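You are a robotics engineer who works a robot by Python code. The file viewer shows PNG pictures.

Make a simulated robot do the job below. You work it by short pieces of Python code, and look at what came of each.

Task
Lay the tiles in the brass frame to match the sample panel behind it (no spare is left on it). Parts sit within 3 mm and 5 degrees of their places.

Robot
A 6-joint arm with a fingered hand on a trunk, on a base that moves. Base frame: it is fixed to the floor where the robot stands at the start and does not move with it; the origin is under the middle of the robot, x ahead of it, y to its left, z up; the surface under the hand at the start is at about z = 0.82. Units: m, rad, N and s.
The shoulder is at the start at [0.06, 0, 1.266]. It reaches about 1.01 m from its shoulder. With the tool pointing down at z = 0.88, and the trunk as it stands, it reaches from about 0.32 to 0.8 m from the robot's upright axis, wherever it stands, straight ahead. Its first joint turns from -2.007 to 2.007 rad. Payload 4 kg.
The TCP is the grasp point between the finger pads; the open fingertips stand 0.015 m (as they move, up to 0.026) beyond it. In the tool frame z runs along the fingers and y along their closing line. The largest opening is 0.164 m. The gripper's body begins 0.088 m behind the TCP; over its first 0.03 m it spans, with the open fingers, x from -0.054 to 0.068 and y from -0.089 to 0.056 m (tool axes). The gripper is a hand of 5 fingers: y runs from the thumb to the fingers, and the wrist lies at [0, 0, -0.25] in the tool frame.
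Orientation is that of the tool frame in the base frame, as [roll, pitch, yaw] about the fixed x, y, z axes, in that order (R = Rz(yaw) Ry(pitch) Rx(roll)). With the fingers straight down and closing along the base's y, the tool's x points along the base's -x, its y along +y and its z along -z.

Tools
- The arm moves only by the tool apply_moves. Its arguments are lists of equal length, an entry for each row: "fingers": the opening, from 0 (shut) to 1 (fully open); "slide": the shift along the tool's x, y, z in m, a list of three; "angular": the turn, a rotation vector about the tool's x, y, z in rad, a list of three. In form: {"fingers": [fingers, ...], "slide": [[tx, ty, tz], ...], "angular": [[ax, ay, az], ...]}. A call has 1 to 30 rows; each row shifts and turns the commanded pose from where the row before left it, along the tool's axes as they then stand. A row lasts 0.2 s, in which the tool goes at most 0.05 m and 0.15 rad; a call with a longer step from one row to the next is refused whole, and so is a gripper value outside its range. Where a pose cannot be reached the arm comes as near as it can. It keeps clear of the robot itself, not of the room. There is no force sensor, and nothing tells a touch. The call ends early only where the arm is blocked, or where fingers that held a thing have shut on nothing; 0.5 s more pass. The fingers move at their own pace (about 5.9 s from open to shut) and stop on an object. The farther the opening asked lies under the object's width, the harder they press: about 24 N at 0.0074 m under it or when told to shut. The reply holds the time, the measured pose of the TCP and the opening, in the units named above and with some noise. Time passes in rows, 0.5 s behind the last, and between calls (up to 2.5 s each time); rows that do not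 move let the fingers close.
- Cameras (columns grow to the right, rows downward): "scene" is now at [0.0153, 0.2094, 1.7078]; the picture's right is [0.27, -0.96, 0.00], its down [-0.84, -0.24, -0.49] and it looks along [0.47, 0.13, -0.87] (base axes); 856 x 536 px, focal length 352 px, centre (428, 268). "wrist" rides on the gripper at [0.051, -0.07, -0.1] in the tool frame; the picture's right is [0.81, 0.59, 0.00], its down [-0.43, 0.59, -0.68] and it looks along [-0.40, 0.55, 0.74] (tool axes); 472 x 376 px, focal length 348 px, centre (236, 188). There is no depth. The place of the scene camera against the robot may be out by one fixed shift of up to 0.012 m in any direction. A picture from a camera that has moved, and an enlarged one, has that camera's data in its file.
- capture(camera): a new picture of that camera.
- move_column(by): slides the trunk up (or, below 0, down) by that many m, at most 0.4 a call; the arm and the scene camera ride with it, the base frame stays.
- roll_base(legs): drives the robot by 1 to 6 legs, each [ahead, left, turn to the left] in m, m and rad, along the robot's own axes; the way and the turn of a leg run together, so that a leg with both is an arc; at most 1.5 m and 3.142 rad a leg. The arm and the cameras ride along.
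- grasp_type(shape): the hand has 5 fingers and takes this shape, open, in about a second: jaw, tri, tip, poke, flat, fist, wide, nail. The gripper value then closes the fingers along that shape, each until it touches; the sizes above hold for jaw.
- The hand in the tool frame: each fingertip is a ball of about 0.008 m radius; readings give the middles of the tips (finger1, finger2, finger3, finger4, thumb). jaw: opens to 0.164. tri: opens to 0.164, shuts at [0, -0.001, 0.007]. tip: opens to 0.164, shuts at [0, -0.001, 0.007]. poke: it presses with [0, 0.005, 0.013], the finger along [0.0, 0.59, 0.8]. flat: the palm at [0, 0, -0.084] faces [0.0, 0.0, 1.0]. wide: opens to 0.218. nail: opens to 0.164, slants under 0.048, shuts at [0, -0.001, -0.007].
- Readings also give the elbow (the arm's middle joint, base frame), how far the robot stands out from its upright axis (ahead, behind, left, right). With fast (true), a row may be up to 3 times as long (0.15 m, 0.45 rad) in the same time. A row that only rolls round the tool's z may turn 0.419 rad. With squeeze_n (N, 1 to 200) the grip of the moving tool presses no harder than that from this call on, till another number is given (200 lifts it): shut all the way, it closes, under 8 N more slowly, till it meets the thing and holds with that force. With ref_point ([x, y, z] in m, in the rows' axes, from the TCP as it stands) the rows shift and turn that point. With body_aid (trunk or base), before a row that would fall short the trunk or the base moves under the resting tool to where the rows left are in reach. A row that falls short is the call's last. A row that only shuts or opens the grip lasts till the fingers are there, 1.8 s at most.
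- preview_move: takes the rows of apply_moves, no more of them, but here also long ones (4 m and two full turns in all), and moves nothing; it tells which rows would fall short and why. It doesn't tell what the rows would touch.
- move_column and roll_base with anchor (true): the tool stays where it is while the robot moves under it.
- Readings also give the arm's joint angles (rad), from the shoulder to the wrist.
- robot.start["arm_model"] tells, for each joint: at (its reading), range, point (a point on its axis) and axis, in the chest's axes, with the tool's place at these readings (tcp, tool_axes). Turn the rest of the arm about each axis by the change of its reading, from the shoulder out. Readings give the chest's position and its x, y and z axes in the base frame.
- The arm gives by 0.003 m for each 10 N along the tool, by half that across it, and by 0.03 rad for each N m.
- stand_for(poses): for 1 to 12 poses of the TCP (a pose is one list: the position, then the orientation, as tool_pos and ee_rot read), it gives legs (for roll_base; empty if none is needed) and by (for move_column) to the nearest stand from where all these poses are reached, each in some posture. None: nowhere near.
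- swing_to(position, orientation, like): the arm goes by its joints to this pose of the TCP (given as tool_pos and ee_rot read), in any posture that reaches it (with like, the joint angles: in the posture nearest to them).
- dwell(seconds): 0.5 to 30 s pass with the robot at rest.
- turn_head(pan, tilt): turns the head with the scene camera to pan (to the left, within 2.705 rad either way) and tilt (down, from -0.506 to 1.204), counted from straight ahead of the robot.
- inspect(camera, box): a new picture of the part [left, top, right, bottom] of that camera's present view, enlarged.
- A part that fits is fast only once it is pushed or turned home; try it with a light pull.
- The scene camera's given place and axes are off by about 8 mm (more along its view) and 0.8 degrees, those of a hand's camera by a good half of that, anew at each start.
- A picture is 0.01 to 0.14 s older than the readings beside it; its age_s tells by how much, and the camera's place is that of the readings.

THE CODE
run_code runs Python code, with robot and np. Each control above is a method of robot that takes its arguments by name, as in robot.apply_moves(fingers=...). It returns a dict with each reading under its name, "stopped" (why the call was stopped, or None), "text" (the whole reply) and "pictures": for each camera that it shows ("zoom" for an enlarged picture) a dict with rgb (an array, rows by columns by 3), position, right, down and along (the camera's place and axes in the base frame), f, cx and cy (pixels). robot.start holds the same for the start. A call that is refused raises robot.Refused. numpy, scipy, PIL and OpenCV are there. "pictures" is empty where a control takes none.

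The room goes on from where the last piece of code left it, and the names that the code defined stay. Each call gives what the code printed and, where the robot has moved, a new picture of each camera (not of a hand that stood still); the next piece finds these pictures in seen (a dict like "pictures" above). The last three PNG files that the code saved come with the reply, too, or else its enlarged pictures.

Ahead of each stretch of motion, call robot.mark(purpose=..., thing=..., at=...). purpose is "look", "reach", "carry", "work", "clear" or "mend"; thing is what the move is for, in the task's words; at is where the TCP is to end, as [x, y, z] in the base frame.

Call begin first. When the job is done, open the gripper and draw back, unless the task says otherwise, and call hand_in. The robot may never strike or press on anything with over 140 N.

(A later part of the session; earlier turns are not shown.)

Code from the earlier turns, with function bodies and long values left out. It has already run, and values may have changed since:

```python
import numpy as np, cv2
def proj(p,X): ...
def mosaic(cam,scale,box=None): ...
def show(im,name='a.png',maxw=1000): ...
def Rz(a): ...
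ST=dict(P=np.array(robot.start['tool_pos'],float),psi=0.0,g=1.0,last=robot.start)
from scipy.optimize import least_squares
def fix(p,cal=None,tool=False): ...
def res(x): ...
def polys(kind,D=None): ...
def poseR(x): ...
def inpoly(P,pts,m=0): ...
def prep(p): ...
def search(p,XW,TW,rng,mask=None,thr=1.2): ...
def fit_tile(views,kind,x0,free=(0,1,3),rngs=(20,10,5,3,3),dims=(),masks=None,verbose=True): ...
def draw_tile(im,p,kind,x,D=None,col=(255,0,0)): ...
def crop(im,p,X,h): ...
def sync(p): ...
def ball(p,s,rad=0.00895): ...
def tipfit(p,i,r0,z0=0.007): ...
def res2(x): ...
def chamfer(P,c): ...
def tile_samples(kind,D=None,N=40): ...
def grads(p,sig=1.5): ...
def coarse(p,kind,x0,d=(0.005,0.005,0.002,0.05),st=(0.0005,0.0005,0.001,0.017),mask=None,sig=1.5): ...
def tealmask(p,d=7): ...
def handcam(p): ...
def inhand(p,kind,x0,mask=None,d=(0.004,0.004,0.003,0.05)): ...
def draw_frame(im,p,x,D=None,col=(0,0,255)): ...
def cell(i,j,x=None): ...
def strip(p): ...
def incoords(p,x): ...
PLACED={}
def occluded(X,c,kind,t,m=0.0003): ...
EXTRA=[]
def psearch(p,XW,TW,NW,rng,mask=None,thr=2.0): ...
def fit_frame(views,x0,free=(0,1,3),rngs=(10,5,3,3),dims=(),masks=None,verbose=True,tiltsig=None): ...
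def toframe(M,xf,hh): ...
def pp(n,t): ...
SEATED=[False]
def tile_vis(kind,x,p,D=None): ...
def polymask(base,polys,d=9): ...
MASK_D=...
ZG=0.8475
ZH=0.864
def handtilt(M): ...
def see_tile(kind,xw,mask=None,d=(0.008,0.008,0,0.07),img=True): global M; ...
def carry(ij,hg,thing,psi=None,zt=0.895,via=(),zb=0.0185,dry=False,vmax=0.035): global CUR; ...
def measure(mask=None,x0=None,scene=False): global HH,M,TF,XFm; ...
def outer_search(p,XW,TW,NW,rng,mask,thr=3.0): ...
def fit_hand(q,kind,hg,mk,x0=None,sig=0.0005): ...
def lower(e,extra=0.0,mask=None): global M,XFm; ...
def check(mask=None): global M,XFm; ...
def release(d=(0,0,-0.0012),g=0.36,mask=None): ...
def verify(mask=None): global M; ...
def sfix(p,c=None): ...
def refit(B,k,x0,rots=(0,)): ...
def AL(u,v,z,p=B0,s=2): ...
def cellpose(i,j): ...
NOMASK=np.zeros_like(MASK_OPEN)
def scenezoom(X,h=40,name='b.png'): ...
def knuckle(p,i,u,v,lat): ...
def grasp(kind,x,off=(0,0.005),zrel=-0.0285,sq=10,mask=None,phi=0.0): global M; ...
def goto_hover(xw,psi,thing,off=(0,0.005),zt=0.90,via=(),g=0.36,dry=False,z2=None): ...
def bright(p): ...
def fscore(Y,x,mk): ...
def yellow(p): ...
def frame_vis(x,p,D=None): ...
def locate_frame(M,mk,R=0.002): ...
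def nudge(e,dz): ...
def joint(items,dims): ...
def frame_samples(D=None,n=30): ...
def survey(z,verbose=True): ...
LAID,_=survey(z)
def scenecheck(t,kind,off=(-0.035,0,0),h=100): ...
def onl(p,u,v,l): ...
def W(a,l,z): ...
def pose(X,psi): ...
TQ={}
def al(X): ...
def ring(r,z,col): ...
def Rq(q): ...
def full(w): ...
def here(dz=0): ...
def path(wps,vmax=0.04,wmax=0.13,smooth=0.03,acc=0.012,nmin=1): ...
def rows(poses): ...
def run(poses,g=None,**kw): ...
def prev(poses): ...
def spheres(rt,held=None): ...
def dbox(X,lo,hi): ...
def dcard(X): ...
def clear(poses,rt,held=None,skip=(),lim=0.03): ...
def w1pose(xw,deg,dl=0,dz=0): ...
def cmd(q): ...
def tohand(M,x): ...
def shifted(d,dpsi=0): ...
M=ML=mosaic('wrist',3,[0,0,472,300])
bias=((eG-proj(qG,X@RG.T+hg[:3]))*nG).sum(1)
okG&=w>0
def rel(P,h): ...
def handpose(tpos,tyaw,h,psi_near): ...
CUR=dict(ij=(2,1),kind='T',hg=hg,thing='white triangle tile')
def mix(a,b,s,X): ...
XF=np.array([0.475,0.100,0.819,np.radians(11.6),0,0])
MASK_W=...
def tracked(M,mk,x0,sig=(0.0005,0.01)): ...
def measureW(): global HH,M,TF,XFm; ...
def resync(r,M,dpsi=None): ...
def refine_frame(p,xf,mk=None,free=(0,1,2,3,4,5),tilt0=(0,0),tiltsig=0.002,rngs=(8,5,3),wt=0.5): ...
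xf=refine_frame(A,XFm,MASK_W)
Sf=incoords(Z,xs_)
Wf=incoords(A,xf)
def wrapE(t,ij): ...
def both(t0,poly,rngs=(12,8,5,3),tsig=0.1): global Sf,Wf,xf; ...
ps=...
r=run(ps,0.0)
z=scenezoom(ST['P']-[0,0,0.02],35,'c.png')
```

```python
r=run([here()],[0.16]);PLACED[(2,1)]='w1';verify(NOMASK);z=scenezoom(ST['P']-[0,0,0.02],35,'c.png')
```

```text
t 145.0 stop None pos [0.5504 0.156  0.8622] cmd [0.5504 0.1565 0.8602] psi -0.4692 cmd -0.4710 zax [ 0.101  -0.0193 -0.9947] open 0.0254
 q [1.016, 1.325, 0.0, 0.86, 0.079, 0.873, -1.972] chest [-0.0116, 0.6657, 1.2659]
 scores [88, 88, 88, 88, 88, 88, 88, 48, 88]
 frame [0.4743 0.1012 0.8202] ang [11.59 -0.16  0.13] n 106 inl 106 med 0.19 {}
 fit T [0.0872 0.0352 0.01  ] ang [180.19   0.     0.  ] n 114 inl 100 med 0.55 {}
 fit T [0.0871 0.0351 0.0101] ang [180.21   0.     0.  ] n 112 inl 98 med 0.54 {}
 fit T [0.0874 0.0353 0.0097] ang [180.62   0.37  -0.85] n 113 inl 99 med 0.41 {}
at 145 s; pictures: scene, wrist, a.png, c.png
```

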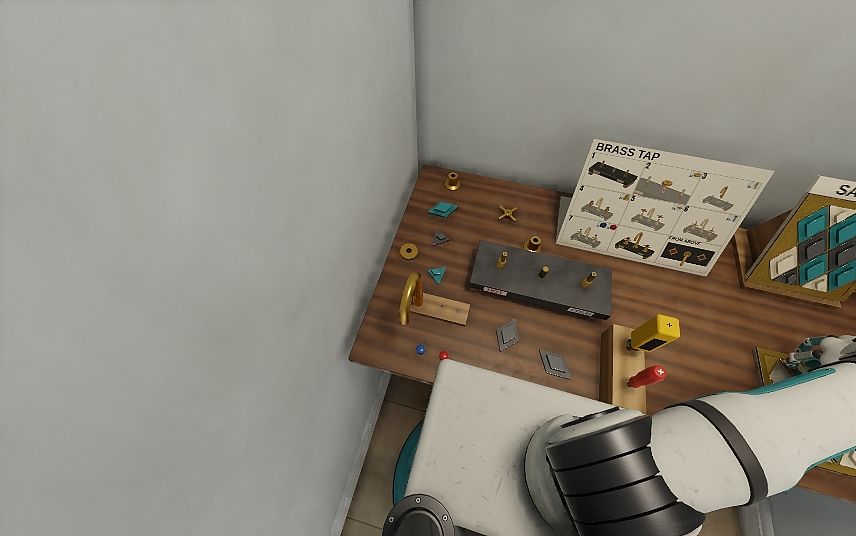

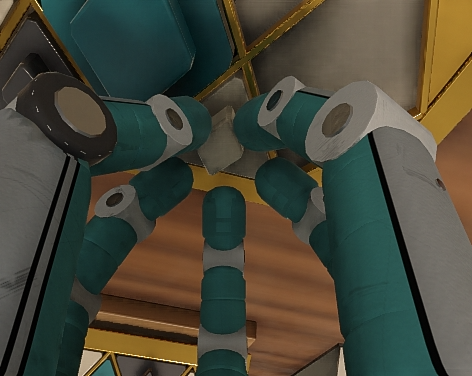

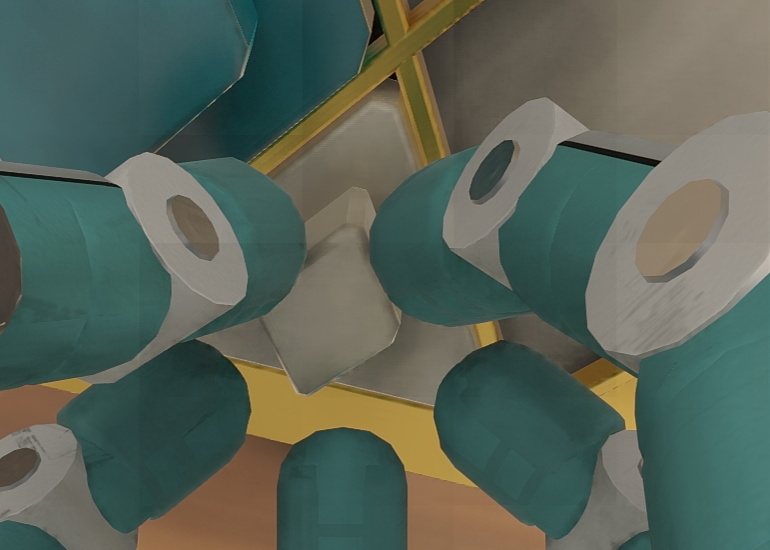

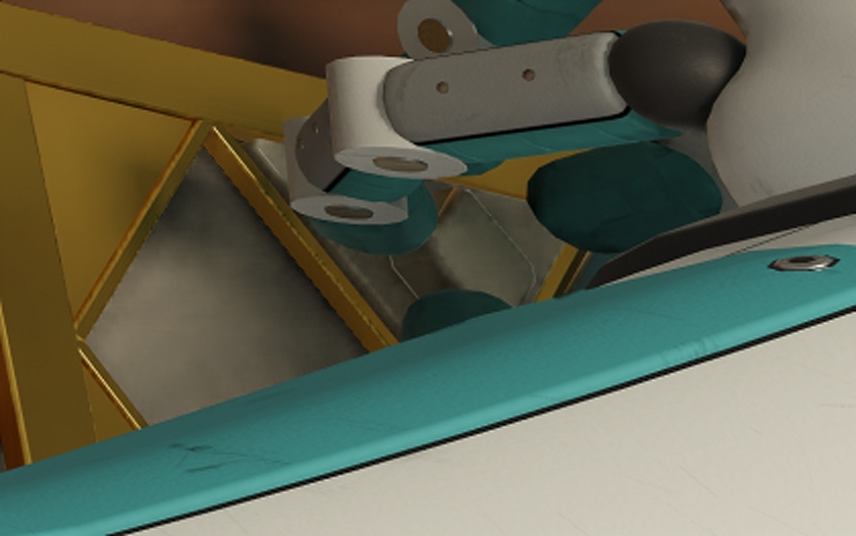

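```python
LAID[(2,1)]=cellpose(2,1)+[-0.0002,0.0002,0,0.003,0,0]
def hoverpose(xw,psi,off):
    t=np.array([xw[0],xw[1],ZH])-Rz(psi)@[off[0],off[1],0];return np.r_[t,psi,0,0]
def go(ps,g,thing,rt=0.038):
    txt=prev(ps);c=clear(ps,rt,lim=0.04);print(len(ps),txt.split('fingertips')[0],c)
    assert txt.startswith('every') and min(v[0] for k,v in c.items() if k!='frame')>12
    robot.mark(purpose='reach',thing=thing,at=[float(ps[-1,0]),float(ps[-1,1]),ZG]);return run(ps,[ST['g']]*2+[g]*(len(ps)-2))
xw=TQ['T1'];a=np.array(here());t=hoverpose(xw,xw[3],(0,0.005))
ps=path([mix(a,t,0,np.r_[a[:2],0.91]),mix(a,t,0.4,W(0.675,0.40,0.985)),mix(a,t,0.8,W(0.73,0.76,0.985)),mix(a,t,1,np.r_[t[:2],0.915]),t],vmax=0.046,acc=0.012,smooth=0.08)
r=go(ps,0.36,'teal diamond tile');x=see_tile('D',xw,d=(0.01,0.01,0,0.07))
```

```text
27 every row is in reach
 {'frame': (10.0, 0), 'stemR': (25.5, 0), 'sleeve1': (36.4, 0)}
t 151.4 stop None pos [0.6144 1.1327 0.8659] cmd [0.6149 1.1304 0.864 ] psi -0.8656 cmd -0.8620 zax [ 0.0011 -0.0004 -1.    ] open 0.0588
 q [-0.478, 1.407, 0.0, 0.682, 0.0, 1.047, -0.037] chest [-0.0126, 0.6703, 1.266]
 fit D [-0.0006  0.0035 -0.0458] ang [-0.46 -0.12  0.04] n 196 inl 153 med 0.72 {}
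 fit D [ 0.001   0.0045 -0.048 ] ang [-0.28 -0.12  0.04] n 224 inl 208 med 0.22 {}
at 151 s; pictures: scene, wrist, a.png
```

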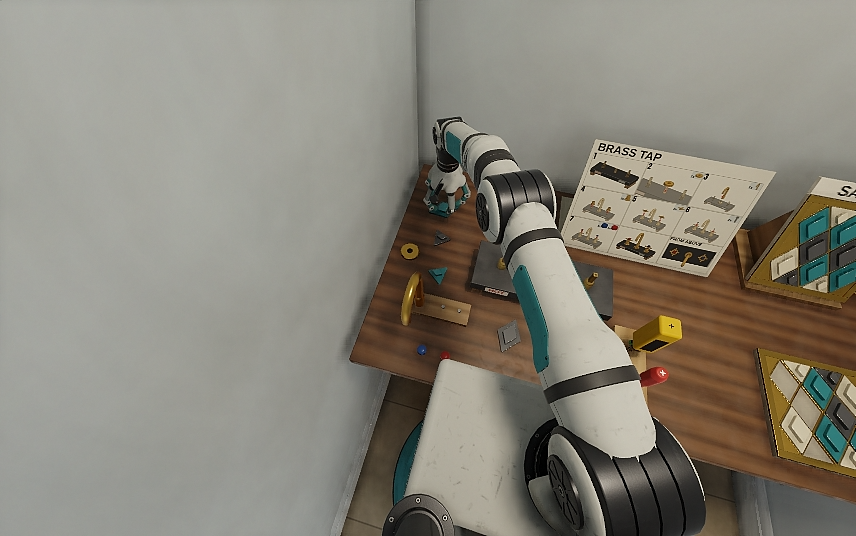

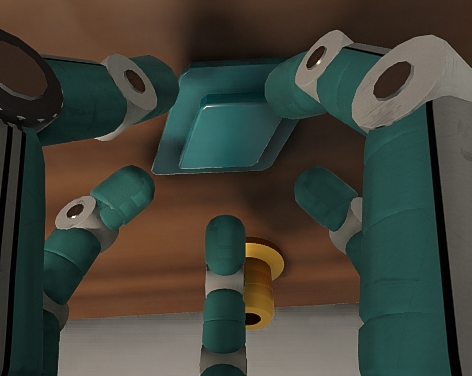

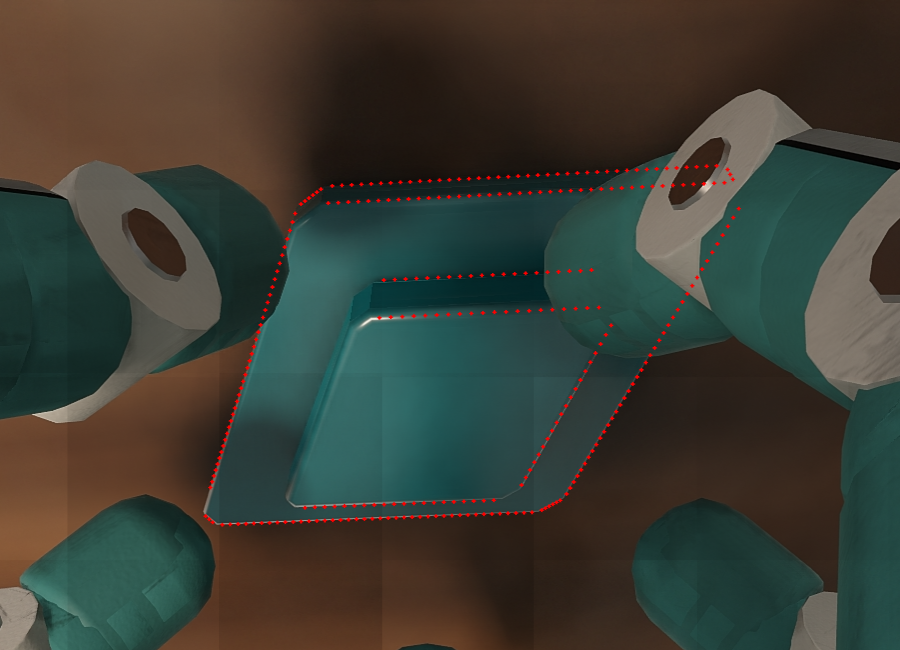

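```python
hg=grasp('D',x)
```

```text
t 154.8 stop None pos [0.6149 1.1295 0.8493] cmd [0.6153 1.1294 0.8445] psi -0.8626 cmd -0.8668 zax [ 0.0054  0.0007 -1.    ] open 0.025
 q [-0.475, 1.435, 0.0, 0.675, 0.0, 1.026, -0.038] chest [-0.0128, 0.6701, 1.266]
[[0.0177, -0.0075, 0.0057], [0.0153, 0.0192, 0.0051], [-0.0126, 0.0181, 0.0061], [-0.0165, -0.0081, 0.0061], [0.0001, -0.0131, 0.0034]]
 fit D [-0.0001  0.0067 -0.0314] ang [-0.44  0.    0.  ] n 109 inl 104 med 0.21 {}
 fit D [-0.0002  0.0066 -0.0313] ang [-0.5  -0.2  -0.03] n 109 inl 105 med 0.19 {}
at 155 s; pictures: scene, wrist, a.png
```

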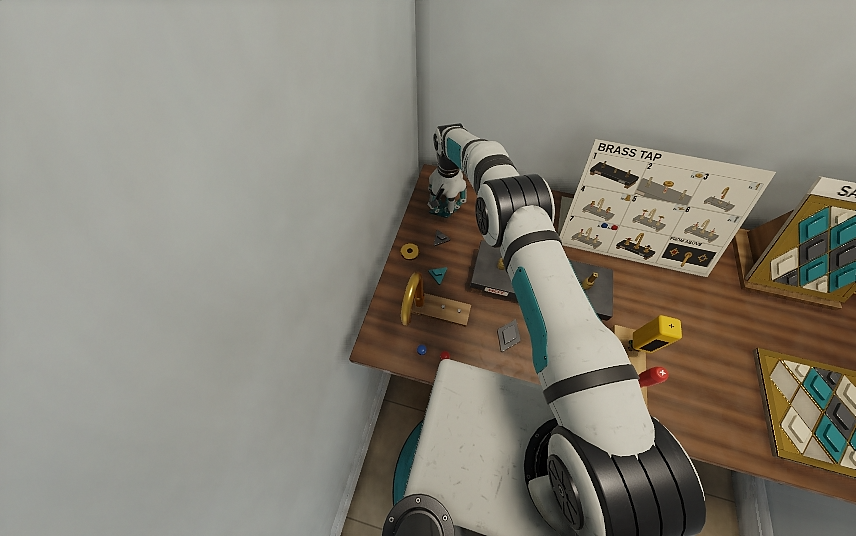

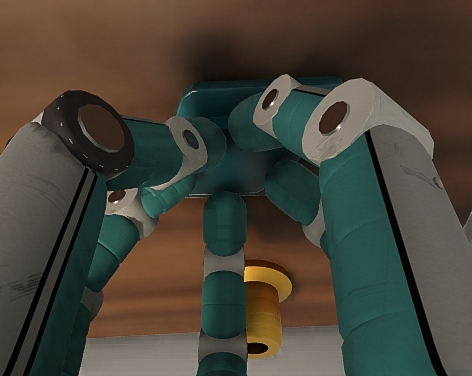

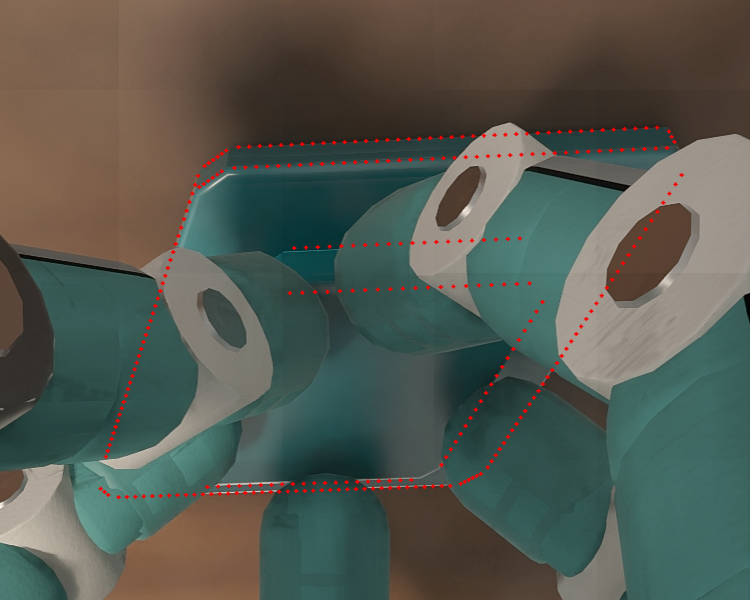

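```python
XC=np.array([0.4745,0.1014,0.8182,0.2,0,0]);XF=np.array([0.4745,0.1011,0.820,np.radians(11.6),0,0])
def carry2(ij,hg,thing,via,tyaw,psi_near,mask,zb=0.0195):
    global CUR,M
    kind='D' if abs(ij[0])<2 else 'T';CUR=dict(ij=ij,kind=kind,hg=hg,thing=thing);c=cellpose(*ij)
    t=handpose(XC[:3]+Rz(0.2)@[c[0],c[1],zb],tyaw+0.004,hg+[0,0,-0.0008,0,0,0],psi_near);a=np.array(here())
    lift=[here(d) for d in (0.003,0.008,0.015,0.020)];ST['P']=np.array(lift[-1][:3])
    ps=path([mix(a,t,s,X) for s,X in via]+[mix(a,t,1,np.r_[t[:2],0.91]),t],vmax=0.044,acc=0.009,smooth=0.08);ST['P']=a[:3].copy()
    txt=prev(np.vstack([lift,ps]));cl=clear(ps,0.022,held=0.05 if kind=='D' else 0.035,lim=0.04);print(len(ps),txt.split('fingertips')[0],cl)
    assert txt.startswith('every') and min(v[0] for k,v in cl.items() if k!='frame')>15
    robot.mark(purpose='carry',thing=thing,at=[float(t[0]),float(t[1]),0.859])
    r=run(lift,0.0);M=mosaic('wrist',3,[60,0,370,245]);hl=fit_hand(handcam(M),kind,hg,mask[:735,180:1110])
    assert abs(hl[2]-hg[2])<0.003 and np.abs(hl[4:]).max()<0.08 and r['opening']>0.007
    r=run(ps,0.0);print(r['fingertips']);return r
def measure2(mask=None):
    global TF,XFm
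    e=measure(mask);EXTRA[:]=[(CUR['kind'],TF)];xf=refine_frame(fix(M),XFm,(MASK_D if mask is None else mask)[:900]);EXTRA[:]=[];e2=wrapE(toframe(M,xf,HH),CUR['ij']);pp('ERR with tiles',e2);return (e+e2)/2
P=ST['P']
r=carry2((1,2),hg,'teal diamond tile',[(0,np.r_[P[:2],0.92]),(0.25,W(0.73,0.77,1.0)),(0.65,W(0.675,0.40,1.0))],0.2,0.2,MASK_D);e=measure2()
```

```text
29 every row is in reach
 {'stemL': (33.0, 5), 'stemR': (28.0, 5), 'frame': (2.9, 5)}
t 156.1 stop None pos [0.6129 1.1313 0.867 ] cmd [0.6153 1.1294 0.8645] psi -0.8626 cmd -0.8668 zax [ 0.0024 -0.0019 -1.    ] open 0.0243
 q [-0.478, 1.391, 0.0, 0.71, 0.0, 1.035, -0.037] chest [-0.0126, 0.6704, 1.266]
hand n 99 inl 89 mm [ -0.2    7.58 -31.88] deg [-0.24 -2.36  0.06]
  by edge {2: (34, -0.1), 3: (7, -1.5), 7: (2, 0.0), 8: (6, 0.3), 10: (14, -0.0), 12: (23, -0.2), 18: (1, 0.8), 22: (1, 2.5), 30: (11, -0.3)}
t 162.9 stop None pos [0.5159 0.1737 0.8738] cmd [0.516  0.1744 0.8699] psi 0.2166 cmd 0.2117 zax [ 0.0053  0.0038 -1.    ] open 0.0238
 q [1.016, 1.239, 0.0, 1.0, 0.009, 0.899, -2.615] chest [-0.0121, 0.6656, 1.2662]
[[0.0066, -0.0026, 0.0003], [0.0147, 0.0155, 0.0041], [-0.0134, 0.0152, 0.0039], [-0.0067, -0.0012, -0.0003], [0.0006, -0.0161, 0.0059]]
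hand n 120 inl 111 mm [ -0.14   3.78 -31.46] deg [-1.24  1.87 -0.12]
  by edge {2: (40, -0.1), 3: (8, -0.0), 7: (3, 0.2), 8: (6, 0.4), 10: (6, -6.3), 12: (35, 0.9), 18: (6, 2.1), 22: (5, -1.3), 30: (9, -0.6), 31: (1, 2.0), 32: (1, 0.6)}
 scores [65, 59, 65, 65, 59, 65, 65, 59, 65]
 frame [0.4735 0.1042 0.8187] ang [10.63  0.08  0.04] n 105 inl 87 med 0.26 {}
TILE mm [55.3  65.04 22.47] deg [ 0.46  1.93 -0.42]
ERR mm [ 0.3  -4.96 12.47] deg [ 0.46  1.93 -0.42]
 frame+ n 63/214 med 0.41 mm [474.68 104.05 820.  ] deg [11.66 -0.09 -0.02]
ERR with tiles mm [ 0.35 -5.61 11.3 ] deg [-0.57  2.1  -0.42]
at 163 s; pictures: scene, wrist, a.png
```

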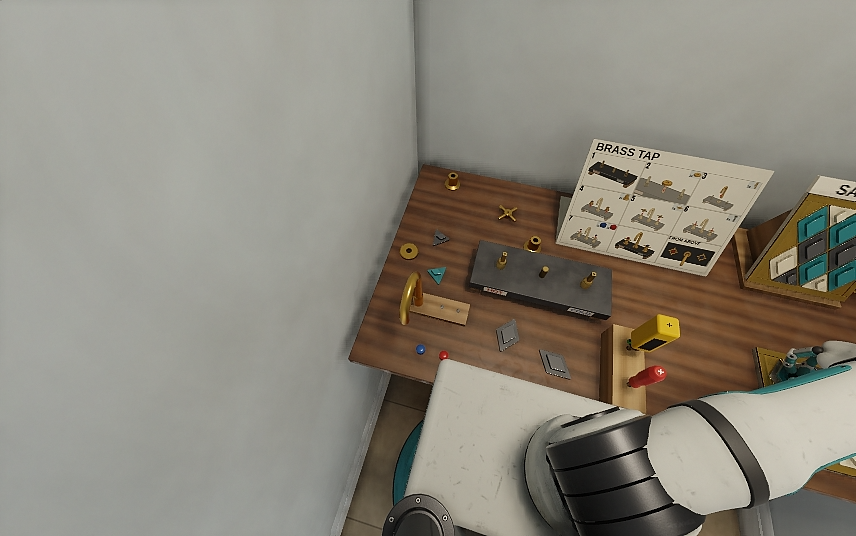

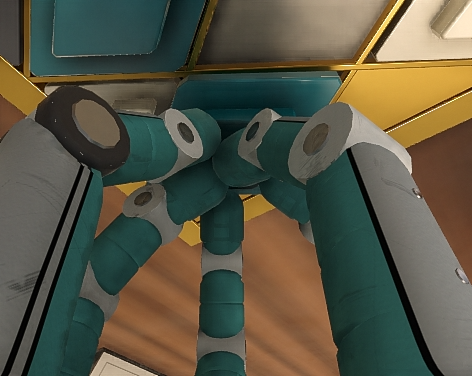

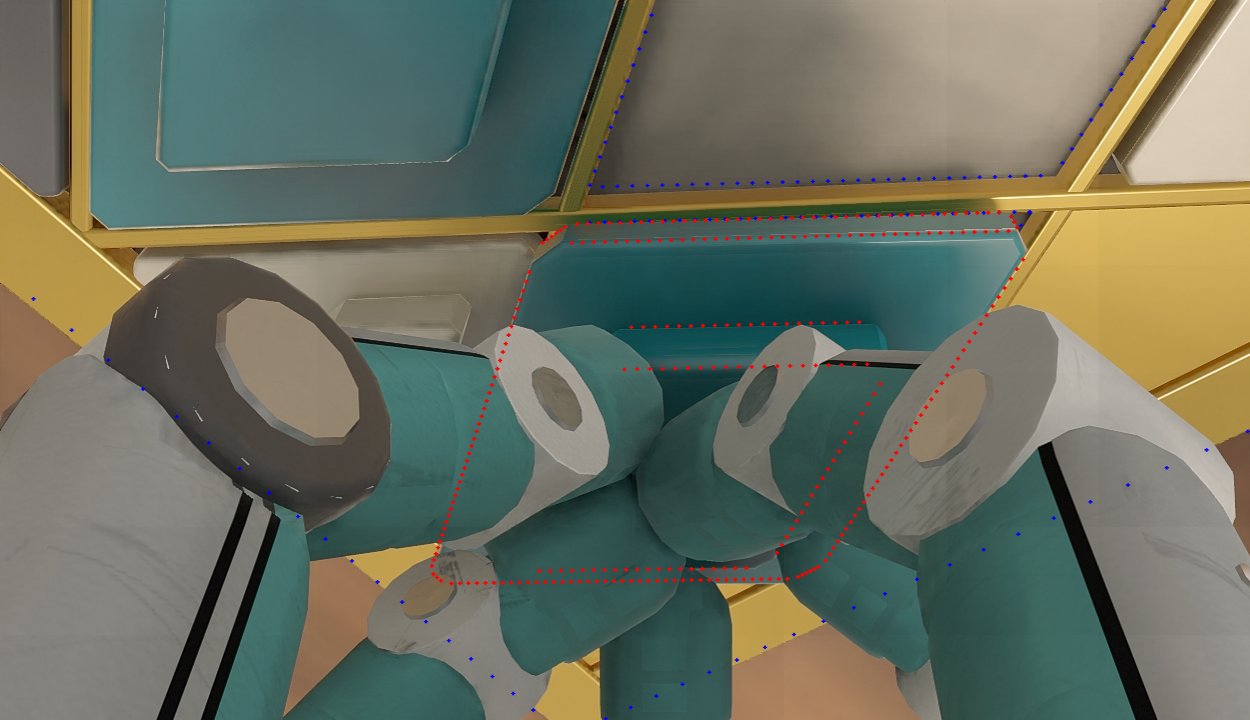

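```python
MASK_X=polymask(np.zeros((900,1416),np.uint8),[[(0,400),(100,350),(112,315),(180,255),(265,262),(345,325),(480,340),(525,324),(595,322),(640,350),(668,400),(735,380),(770,338),(805,322),(850,348),(935,348),(1015,303),(1050,310),(1235,460),(1416,750),(1416,900),(930,900),(895,690),(780,560),(730,570),(735,900),(598,900),(598,640),(550,690),(400,900),(0,900)]],7)
def measureX(h0):
    global M,HH,TF,XFm
    M=mosaic('wrist',3,[0,0,472,300]);q=handcam(M);x=h0.copy()
    for rng in (8,6,4,3):
        X,T,Nn,lab=tile_samples('D');R=poseR(x);w=tile_vis('D',x,q);w[w==0.4]=0.1;w[lab//10==2]=0.1;ee,n,ok=search(q,X@R.T+x[:3],T@R.T,rng,MASK_X);ok&=w>0
        so=least_squares(lambda y:np.r_[((proj(q,X[ok]@poseR(y).T+y[:3])-ee[ok])*n[ok]).sum(1)*w[ok],y[4:]/0.05],x,loss='cauchy',f_scale=max(rng/3,1),x_scale=0.001);x=so.x
    k=ok.sum();pp('hand',x);print('  by edge',{int(l):(int((lab[ok]==l).sum()),round(float(np.median((so.fun[:k]/w[ok])[lab[ok]==l])),1)) for l in np.unique(lab[ok])});HH=x
    EXTRA[:]=[('D',toframe(M,XF,HH))];xf=locate_frame(M,MASK_X,0.003);pp('ERR ribs',wrapE(toframe(M,xf,HH),CUR['ij']));EXTRA[:]=[('D',toframe(M,xf,HH))];XFm=refine_frame(fix(M),xf,MASK_X,rngs=(12,8,8,5,3));TF=toframe(M,XFm,HH);e=wrapE(TF,CUR['ij']);pp('ERR',e)
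    im=bright(M);draw_frame(im,fix(M),XFm);draw_tile(im,q,'D',HH);Wf=incoords(fix(M),XFm);SEATED[0]=True
    for ij,t in LAID.items(): draw_tile(im,Wf,'D' if abs(ij[0])<2 else 'T',t,col=(255,0,255))
    SEATED[0]=False;show(im[:720],'a.png',1416);EXTRA[:]=[];return e
e=measureX(HH)
def scenecheck(t,kind,off=(0,0.02,0),h=150):
    global z
    z=scenezoom(XF[:3]+Rz(XF[3])@(t[:3]+[0,0.02,0]),45);Z=sfix(z);EXTRA[:]=[(kind,t)];xs_=fit_frame([yellow(Z)],XF,free=(0,1),rngs=(25,16,10,6,4));Sf=incoords(Z,xs_)
    im=draw_tile(bright(z),Sf,kind,t);c=crop(im,Sf,t[:3]+off,h);c2=crop(draw_frame(bright(z),Sf,np.zeros(6)),Sf,t[:3]+off,h);EXTRA[:]=[];show(cv2.resize(np.hstack([c,c2]),None,fx=2,fy=2,interpolation=cv2.INTER_CUBIC),'b.png',1200);return Sf
Sf=scenecheck(TF,'D')
```

```text
hand mm [  0.04   3.52 -30.67] deg [-2.14  1.71 -2.58]
  by edge {2: (40, -0.0), 8: (6, 0.2), 10: (7, 0.2), 11: (7, -0.1), 12: (40, 0.2), 13: (6, -0.2), 17: (3, 0.0), 22: (18, -1.6), 32: (7, -2.4)}
 scores [66, 60, 66, 66, 26, 66, 66, 36, 57]
 frame [0.4735 0.1043 0.8187] ang [10.63  0.09  0.04] n 107 inl 89 med 0.25 {}
ERR ribs mm [ 0.48 -5.22 13.25] deg [-0.43  1.83 -2.87]
 frame+ n 66/221 med 0.43 mm [474.69 104.05 820.02] deg [11.66 -0.1  -0.03]
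ERR mm [ 0.53 -5.87 12.09] deg [-1.47  1.97 -2.88]
 frame [0.4743 0.1002 0.82  ] ang [11.6  0.   0. ] n 72 inl 70 med 0.80 {}
at 163 s; pictures: a.png, b.png
```

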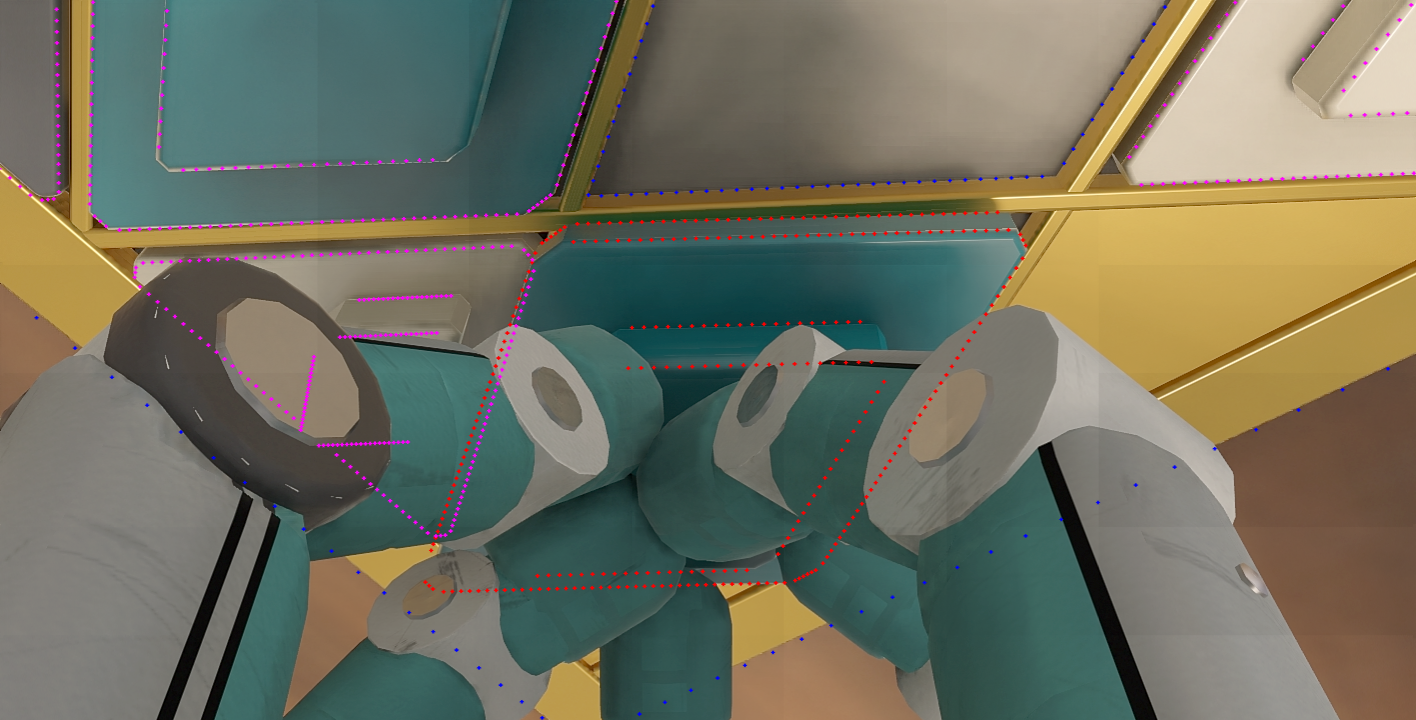

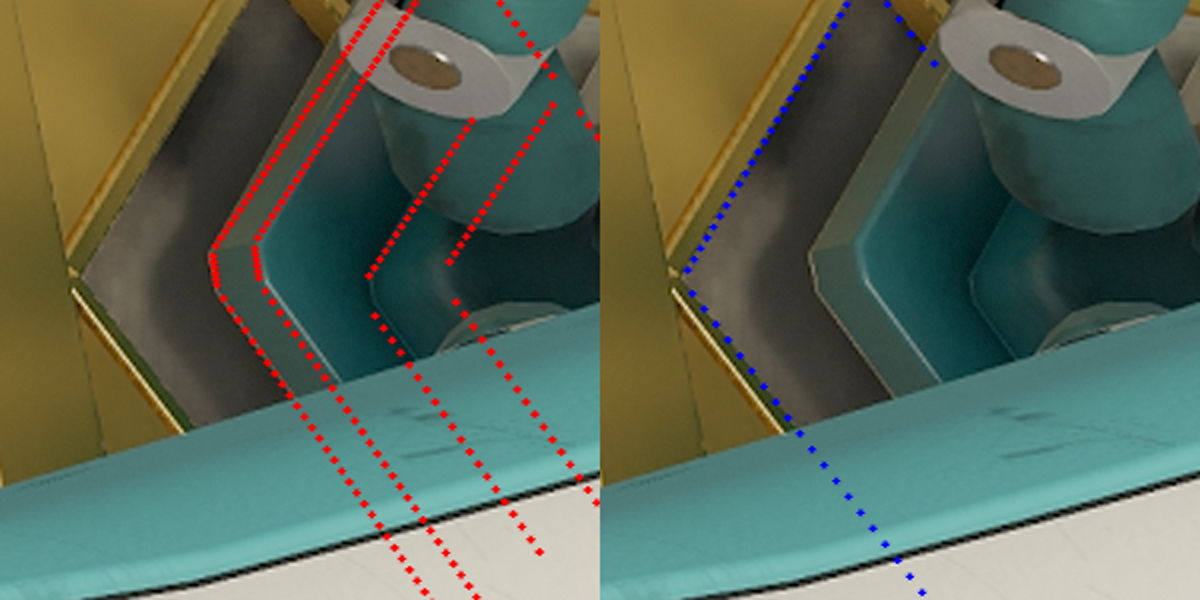

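```python
def jointD(t0,Sf,mk,kind='D'):
    Wf=incoords(fix(M),XFm);x=t0.copy();X,T,Nn,lab=tile_samples(kind)
    w=tile_vis(kind,x,Wf);w[w==0.4]=0.1;w[lab//10==2]=0.1;ws=tile_vis(kind,x,Sf)*(lab//10==0)
    for rng in (8,5,3):
        R=poseR(x);e1,n1,o1=search(Wf,X@R.T+x[:3],T@R.T,min(rng,4),mk);o1&=w>0;e2,n2,o2=search(Sf,X@R.T+x[:3],T@R.T,rng,None,thr=3);o2&=ws>0
        def f(y):
            XX=X@poseR(y).T+y[:3];return np.r_[((proj(Wf,XX[o1])-e1[o1])*n1[o1]).sum(1)*w[o1],((proj(Sf,XX[o2])-e2[o2])*n2[o2]).sum(1)*0.5,y[4:]/0.05]
        so=least_squares(f,x,loss='cauchy',f_scale=1.5,x_scale=0.001);x=so.x
    e=wrapE(x,CUR['ij']);pp('JOINT %d %d'%(o1.sum(),o2.sum()),e);return e
e=jointD(TF,Sf,MASK_X)
d=-e[:3];r=run([shifted([d[0]*s,d[1]*s,-0.0035*sz],-e[3]*s) for s,sz in ((0.3,0.1),(0.75,0.35),(1.0,0.7),(1,1))],0.0);print(r['fingertips'])
e=measureX(HH);Sf=scenecheck(TF,'D');e=jointD(TF,Sf,MASK_X)
```

```text
JOINT 136 58 mm [ 0.53 -5.43 11.29] deg [-0.35  3.55 -0.58]
t 163.9 stop None pos [0.5146 0.1808 0.8694] cmd [0.5144 0.1796 0.8664] psi 0.2166 cmd 0.2179 zax [ 0.0053  0.0038 -1.    ] open 0.0238
 q [1.012, 1.229, 0.0, 1.031, 0.009, 0.878, -2.609] chest [-0.0121, 0.6656, 1.2662]
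[[0.0066, -0.0026, 0.0003], [0.0147, 0.0155, 0.0041], [-0.0134, 0.0152, 0.0039], [-0.0067, -0.0012, -0.0003], [0.0006, -0.0161, 0.0059]]
hand mm [  0.14   3.57 -30.87] deg [-1.74  2.17 -1.65]
  by edge {2: (40, 0.0), 3: (9, 0.1), 8: (6, -0.4), 10: (6, 0.0), 11: (7, 0.2), 12: (40, 1.0), 17: (3, -0.4), 22: (18, -1.3), 32: (7, -2.5)}
 scores [84, 84, 108, 108, 7, 83, 9, 0, 108]
 frame [0.4735 0.1041 0.8193] ang [11.6  -0.09  0.06] n 134 inl 125 med 0.19 {}
ERR ribs mm [0.45 0.82 9.14] deg [-1.    2.37 -2.07]
 frame+ n 102/233 med 0.41 mm [473.58 103.98 819.66] deg [11.69 -0.11 -0.04]
ERR mm [0.54 0.85 8.75] deg [-1.1   2.41 -1.98]
 frame [0.4733 0.1002 0.82  ] ang [11.6  0.   0. ] n 56 inl 53 med 0.27 {}
JOINT 136 60 mm [0.52 1.23 8.08] deg [-0.    3.88  0.32]
at 164 s; pictures: scene, wrist, a.png, b.png
```

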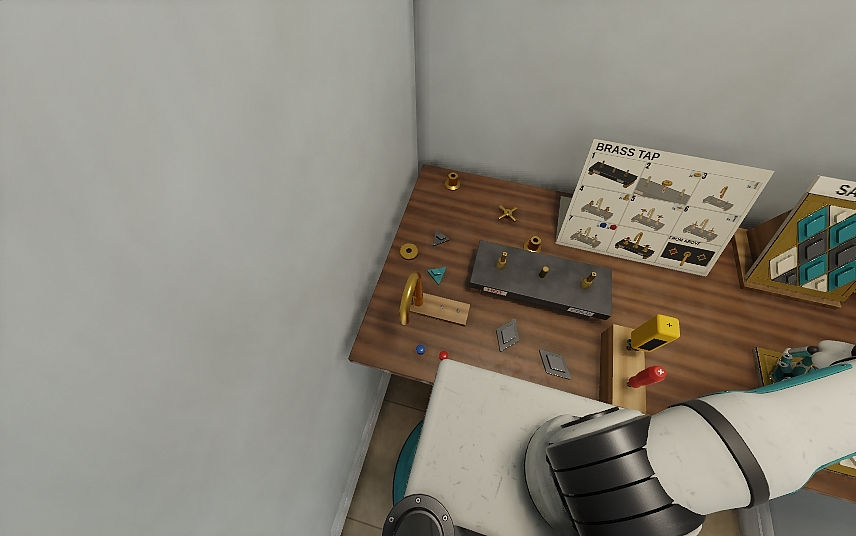

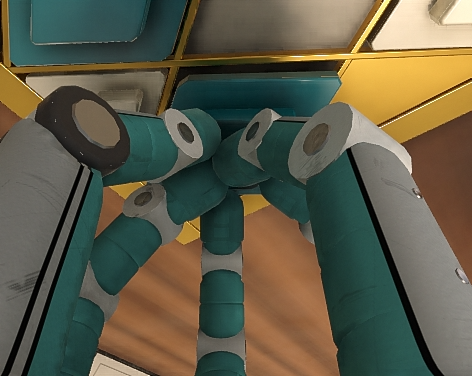

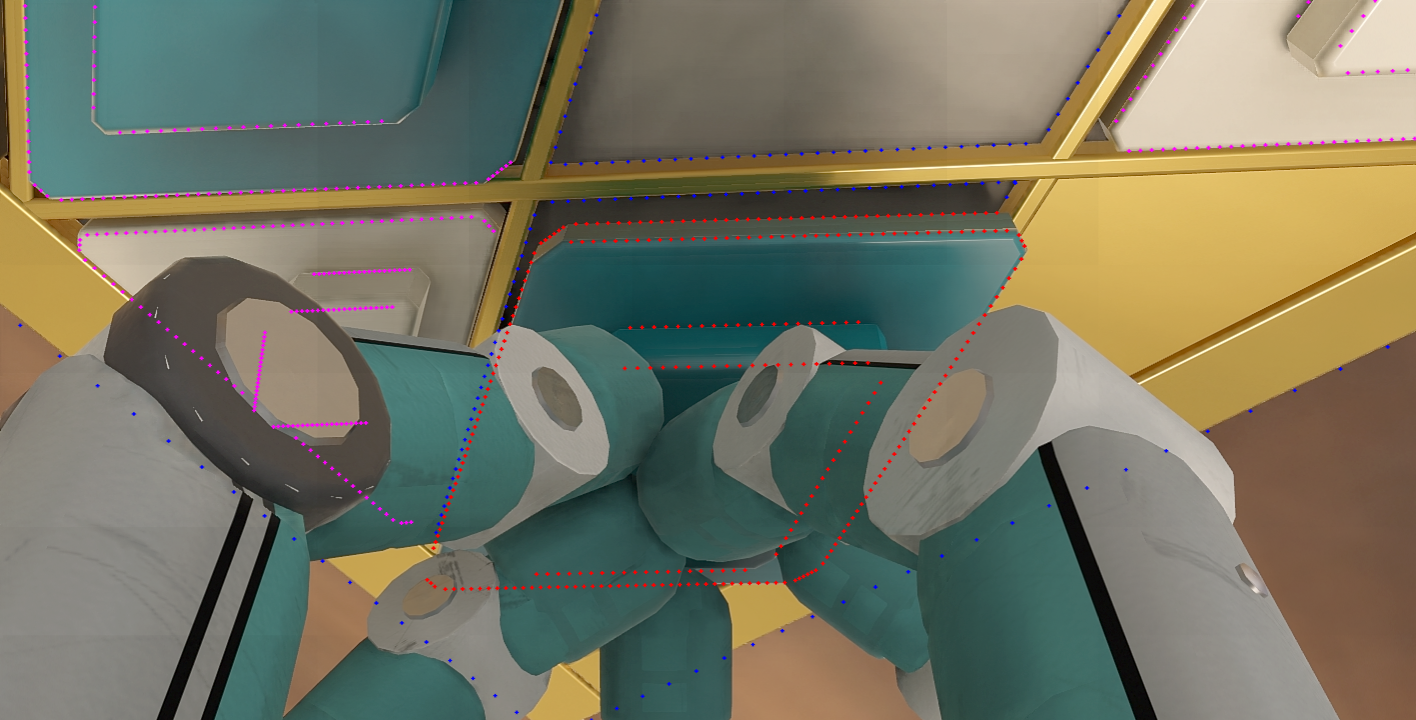

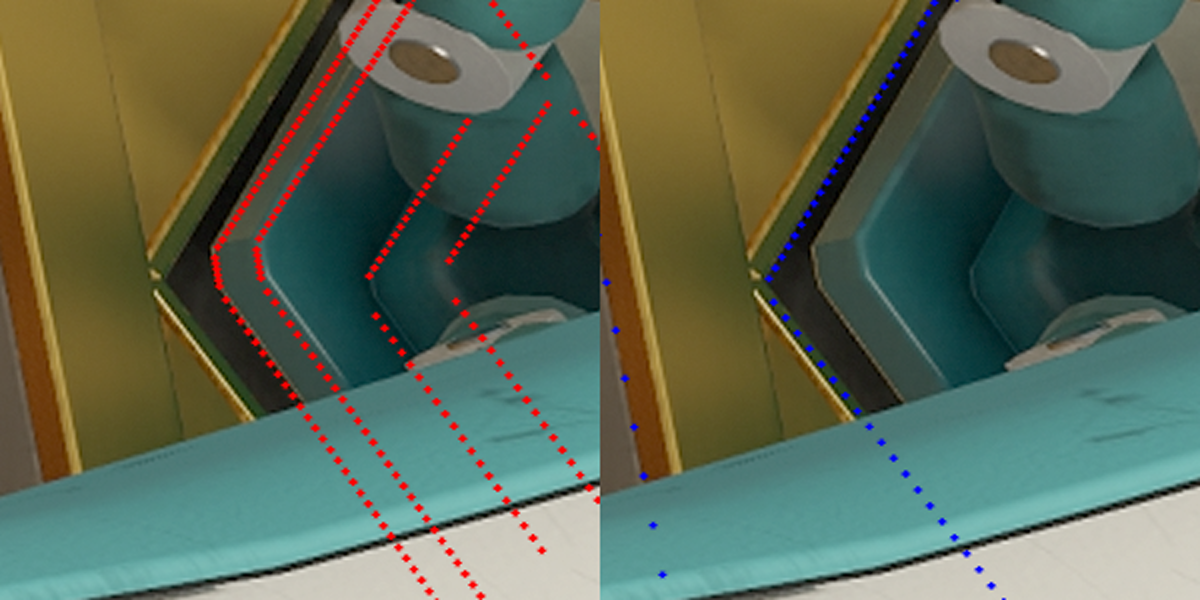

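```python
r=run([shifted([-0.0007,-0.0006,-0.001],0.003),shifted([-0.0007,-0.0006,-0.0024],0.003)],0.0);print(r['fingertips'])
e=measureX(HH);Sf=scenecheck(TF,'D');e=jointD(TF,Sf,MASK_X)
```

```text
t 164.6 stop None pos [0.5137 0.1802 0.8681] cmd [0.5138 0.1789 0.864 ] psi 0.2256 cmd 0.2209 zax [ 0.0043  0.0036 -1.    ] open 0.0238
 q [1.012, 1.236, 0.0, 1.025, 0.007, 0.88, -2.62] chest [-0.0121, 0.6656, 1.2662]
[[0.0066, -0.0026, 0.0003], [0.0147, 0.0155, 0.0041], [-0.0134, 0.0152, 0.0039], [-0.0067, -0.0012, -0.0003], [0.0006, -0.0161, 0.0059]]
hand mm [  0.14   3.55 -30.83] deg [-1.82  2.13 -1.82]
  by edge {2: (40, 0.0), 3: (9, 0.2), 8: (6, -0.4), 10: (6, -0.0), 11: (7, 0.2), 12: (40, 0.6), 17: (3, -0.8), 22: (18, -1.2), 32: (7, -2.5)}
 scores [110, 86, 110, 110, 85, 110, 110, 84, 107]
 frame [0.4748 0.1027 0.8187] ang [11.27  0.   -0.07] n 134 inl 126 med 0.21 {}
ERR ribs mm [0.01 1.02 7.03] deg [-0.19  2.37 -1.99]
 frame+ n 103/232 med 0.44 mm [475.16 102.51 819.24] deg [11.67 -0.1  -0.02]
ERR mm [0.14 0.86 6.66] deg [-0.6   2.45 -2.08]
 frame [0.475  0.1003 0.82  ] ang [11.6  0.   0. ] n 60 inl 55 med 0.24 {}
JOINT 137 59 mm [0.13 1.15 6.08] deg [ 0.12  3.25 -0.55]
at 165 s; pictures: scene, wrist, a.png, b.png
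```

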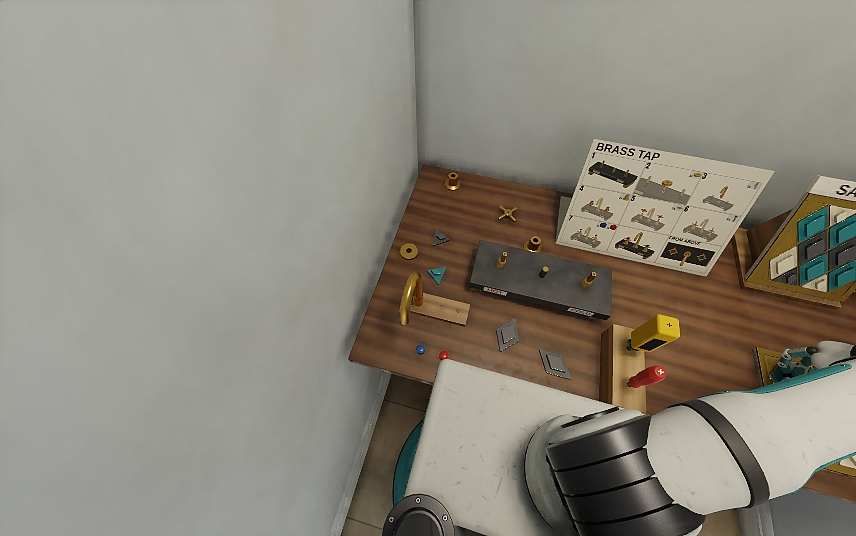

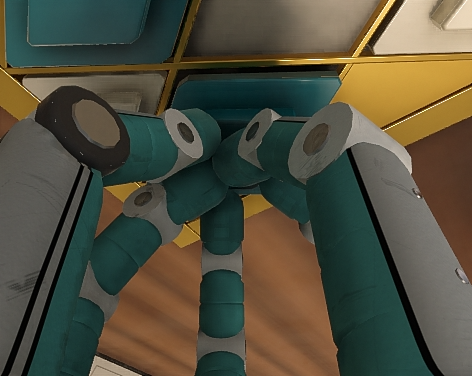

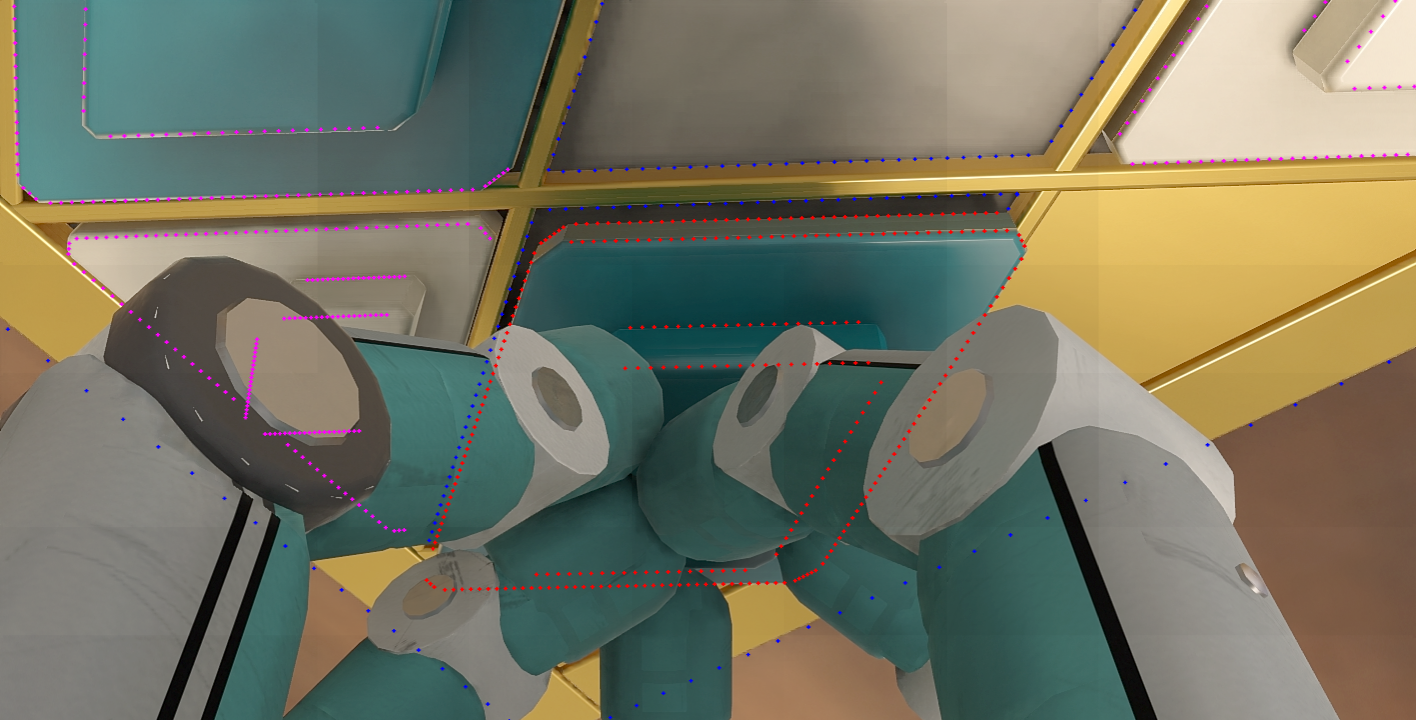

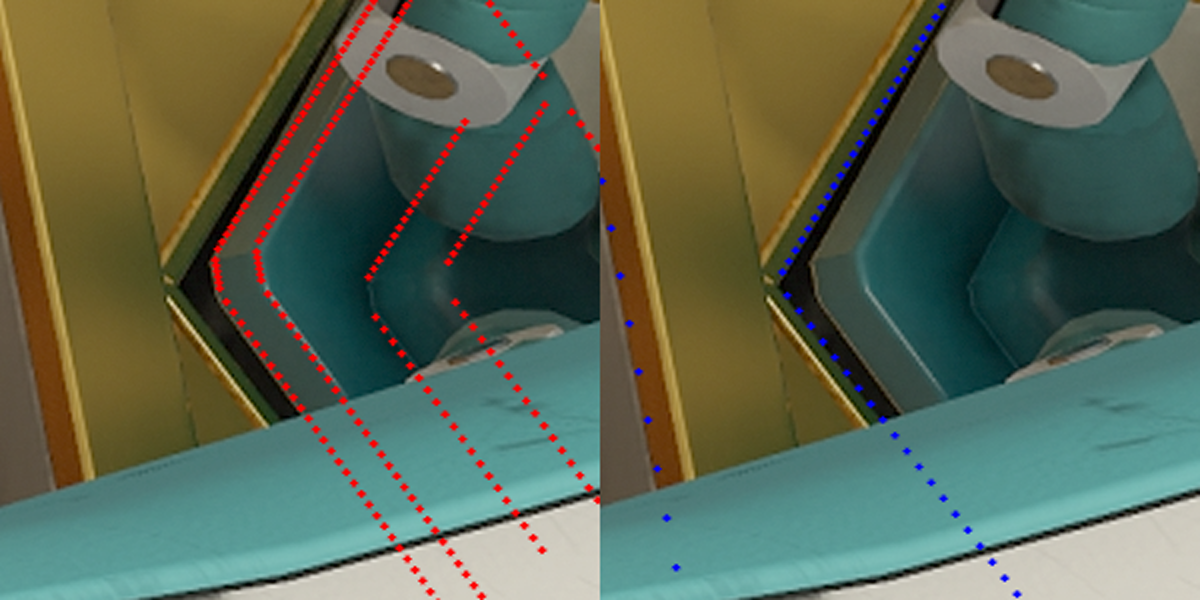

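```python
import inspect as _i
print(ST, CUR)
w=robot.capture(camera='wrist')['pictures']['wrist']
from PIL import Image
Image.fromarray(w['rgb']).resize((944,752)).save('w.png')
s=robot.capture(camera='scene')['pictures']['scene']
Image.fromarray(s['rgb']).save('s.png')
```

```text
{'P': array([0.5138, 0.1789, 0.864 ]), 'psi': np.float64(0.2208830333036431), 'g': np.float64(0.0), 'last': {'stopped': None, 'text': "clock: 164.6\ntool_pos: [0.5137, 0.1802, 0.8681]\nee_rot: [3.139, 0.005, -2.916]\nopening: 0.0238\nshape: jaw\nfingertips: [[0.0066, -0.0026, 0.0003], [0.0147, 0.0155, 0.0041], [-0.0134, 0.0152, 0.0039], [-0.0067, -0.0012, -0.0003], [0.0006, -0.0161, 0.0059]]\njoint angles: [1.012, 1.236, 0.0, 1.025, 0.007, 0.88, -2.62]\nelbow: [0.2817, 0.4276, 1.3443]\njoints allow a turn about the tool's z of: [5.585, -0.349]\ntrunk travel left (down, up): [-0.794, 0.196]\nrobot x, y, heading: [-0.0156, 0.6691, 0.197]\nstands out: [0.483, 0.317, 0.308, 0.679]\nchest position: [-0.0121, 0.6656, 1.2662]\nchest axes: [[0.9814, 0.192, -0.0012], [-0.192, 0.9814, 0.0016], [0.0015, -0.0013, 1.0]]\nhead pan, tilt: [0.272, 1.061]", 'clock': 164.6, 'tool_pos': [0.5137, 0.1802, 0.8681], 'ee_rot': [3.139, 0.005, -2.916], 'opening': 0.0238, 'shape': 'jaw', 'fingertips': [[0.0066, -0.0026, 0.0003], [0.0147, 0.0155, 0.0041], [-0.0134, 0.0152, 0.0039], [-0.0067, -0.0012, -0.0003], [0.0006, -0.0161, 0.0059]], 'joint angles': [1.012, 1.236, 0.0, 1.025, 0.007, 0.88, -2.62], 'elbow': [0.2817, 0.4276, 1.3443], "joints allow a turn about the tool's z of": [5.585, -0.349], 'trunk travel left (down, up)': [-0.794, 0.196], 'robot x, y, heading': [-0.0156, 0.6691, 0.197], 'stands out': [0.483, 0.317, 0.308, 0.679], 'chest position': [-0.0121, 0.6656, 1.2662], 'chest axes': [[0.9814, 0.192, -0.0012],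 [-0.192, 0.9814, 0.0016], [0.0015, -0.0013, 1.0]], 'head pan, tilt': [0.272, 1.061], 'pictures': {}}, 'tilt': array([0., 0.])} {'ij': (1, 2), 'kind': 'D', 'hg': array([-0.0001,  0.0067, -0.0314, -0.0077,  0.    ,  0.    ]), 'thing': 'teal diamond tile'}
at 165 s; pictures: w.png, s.png
```

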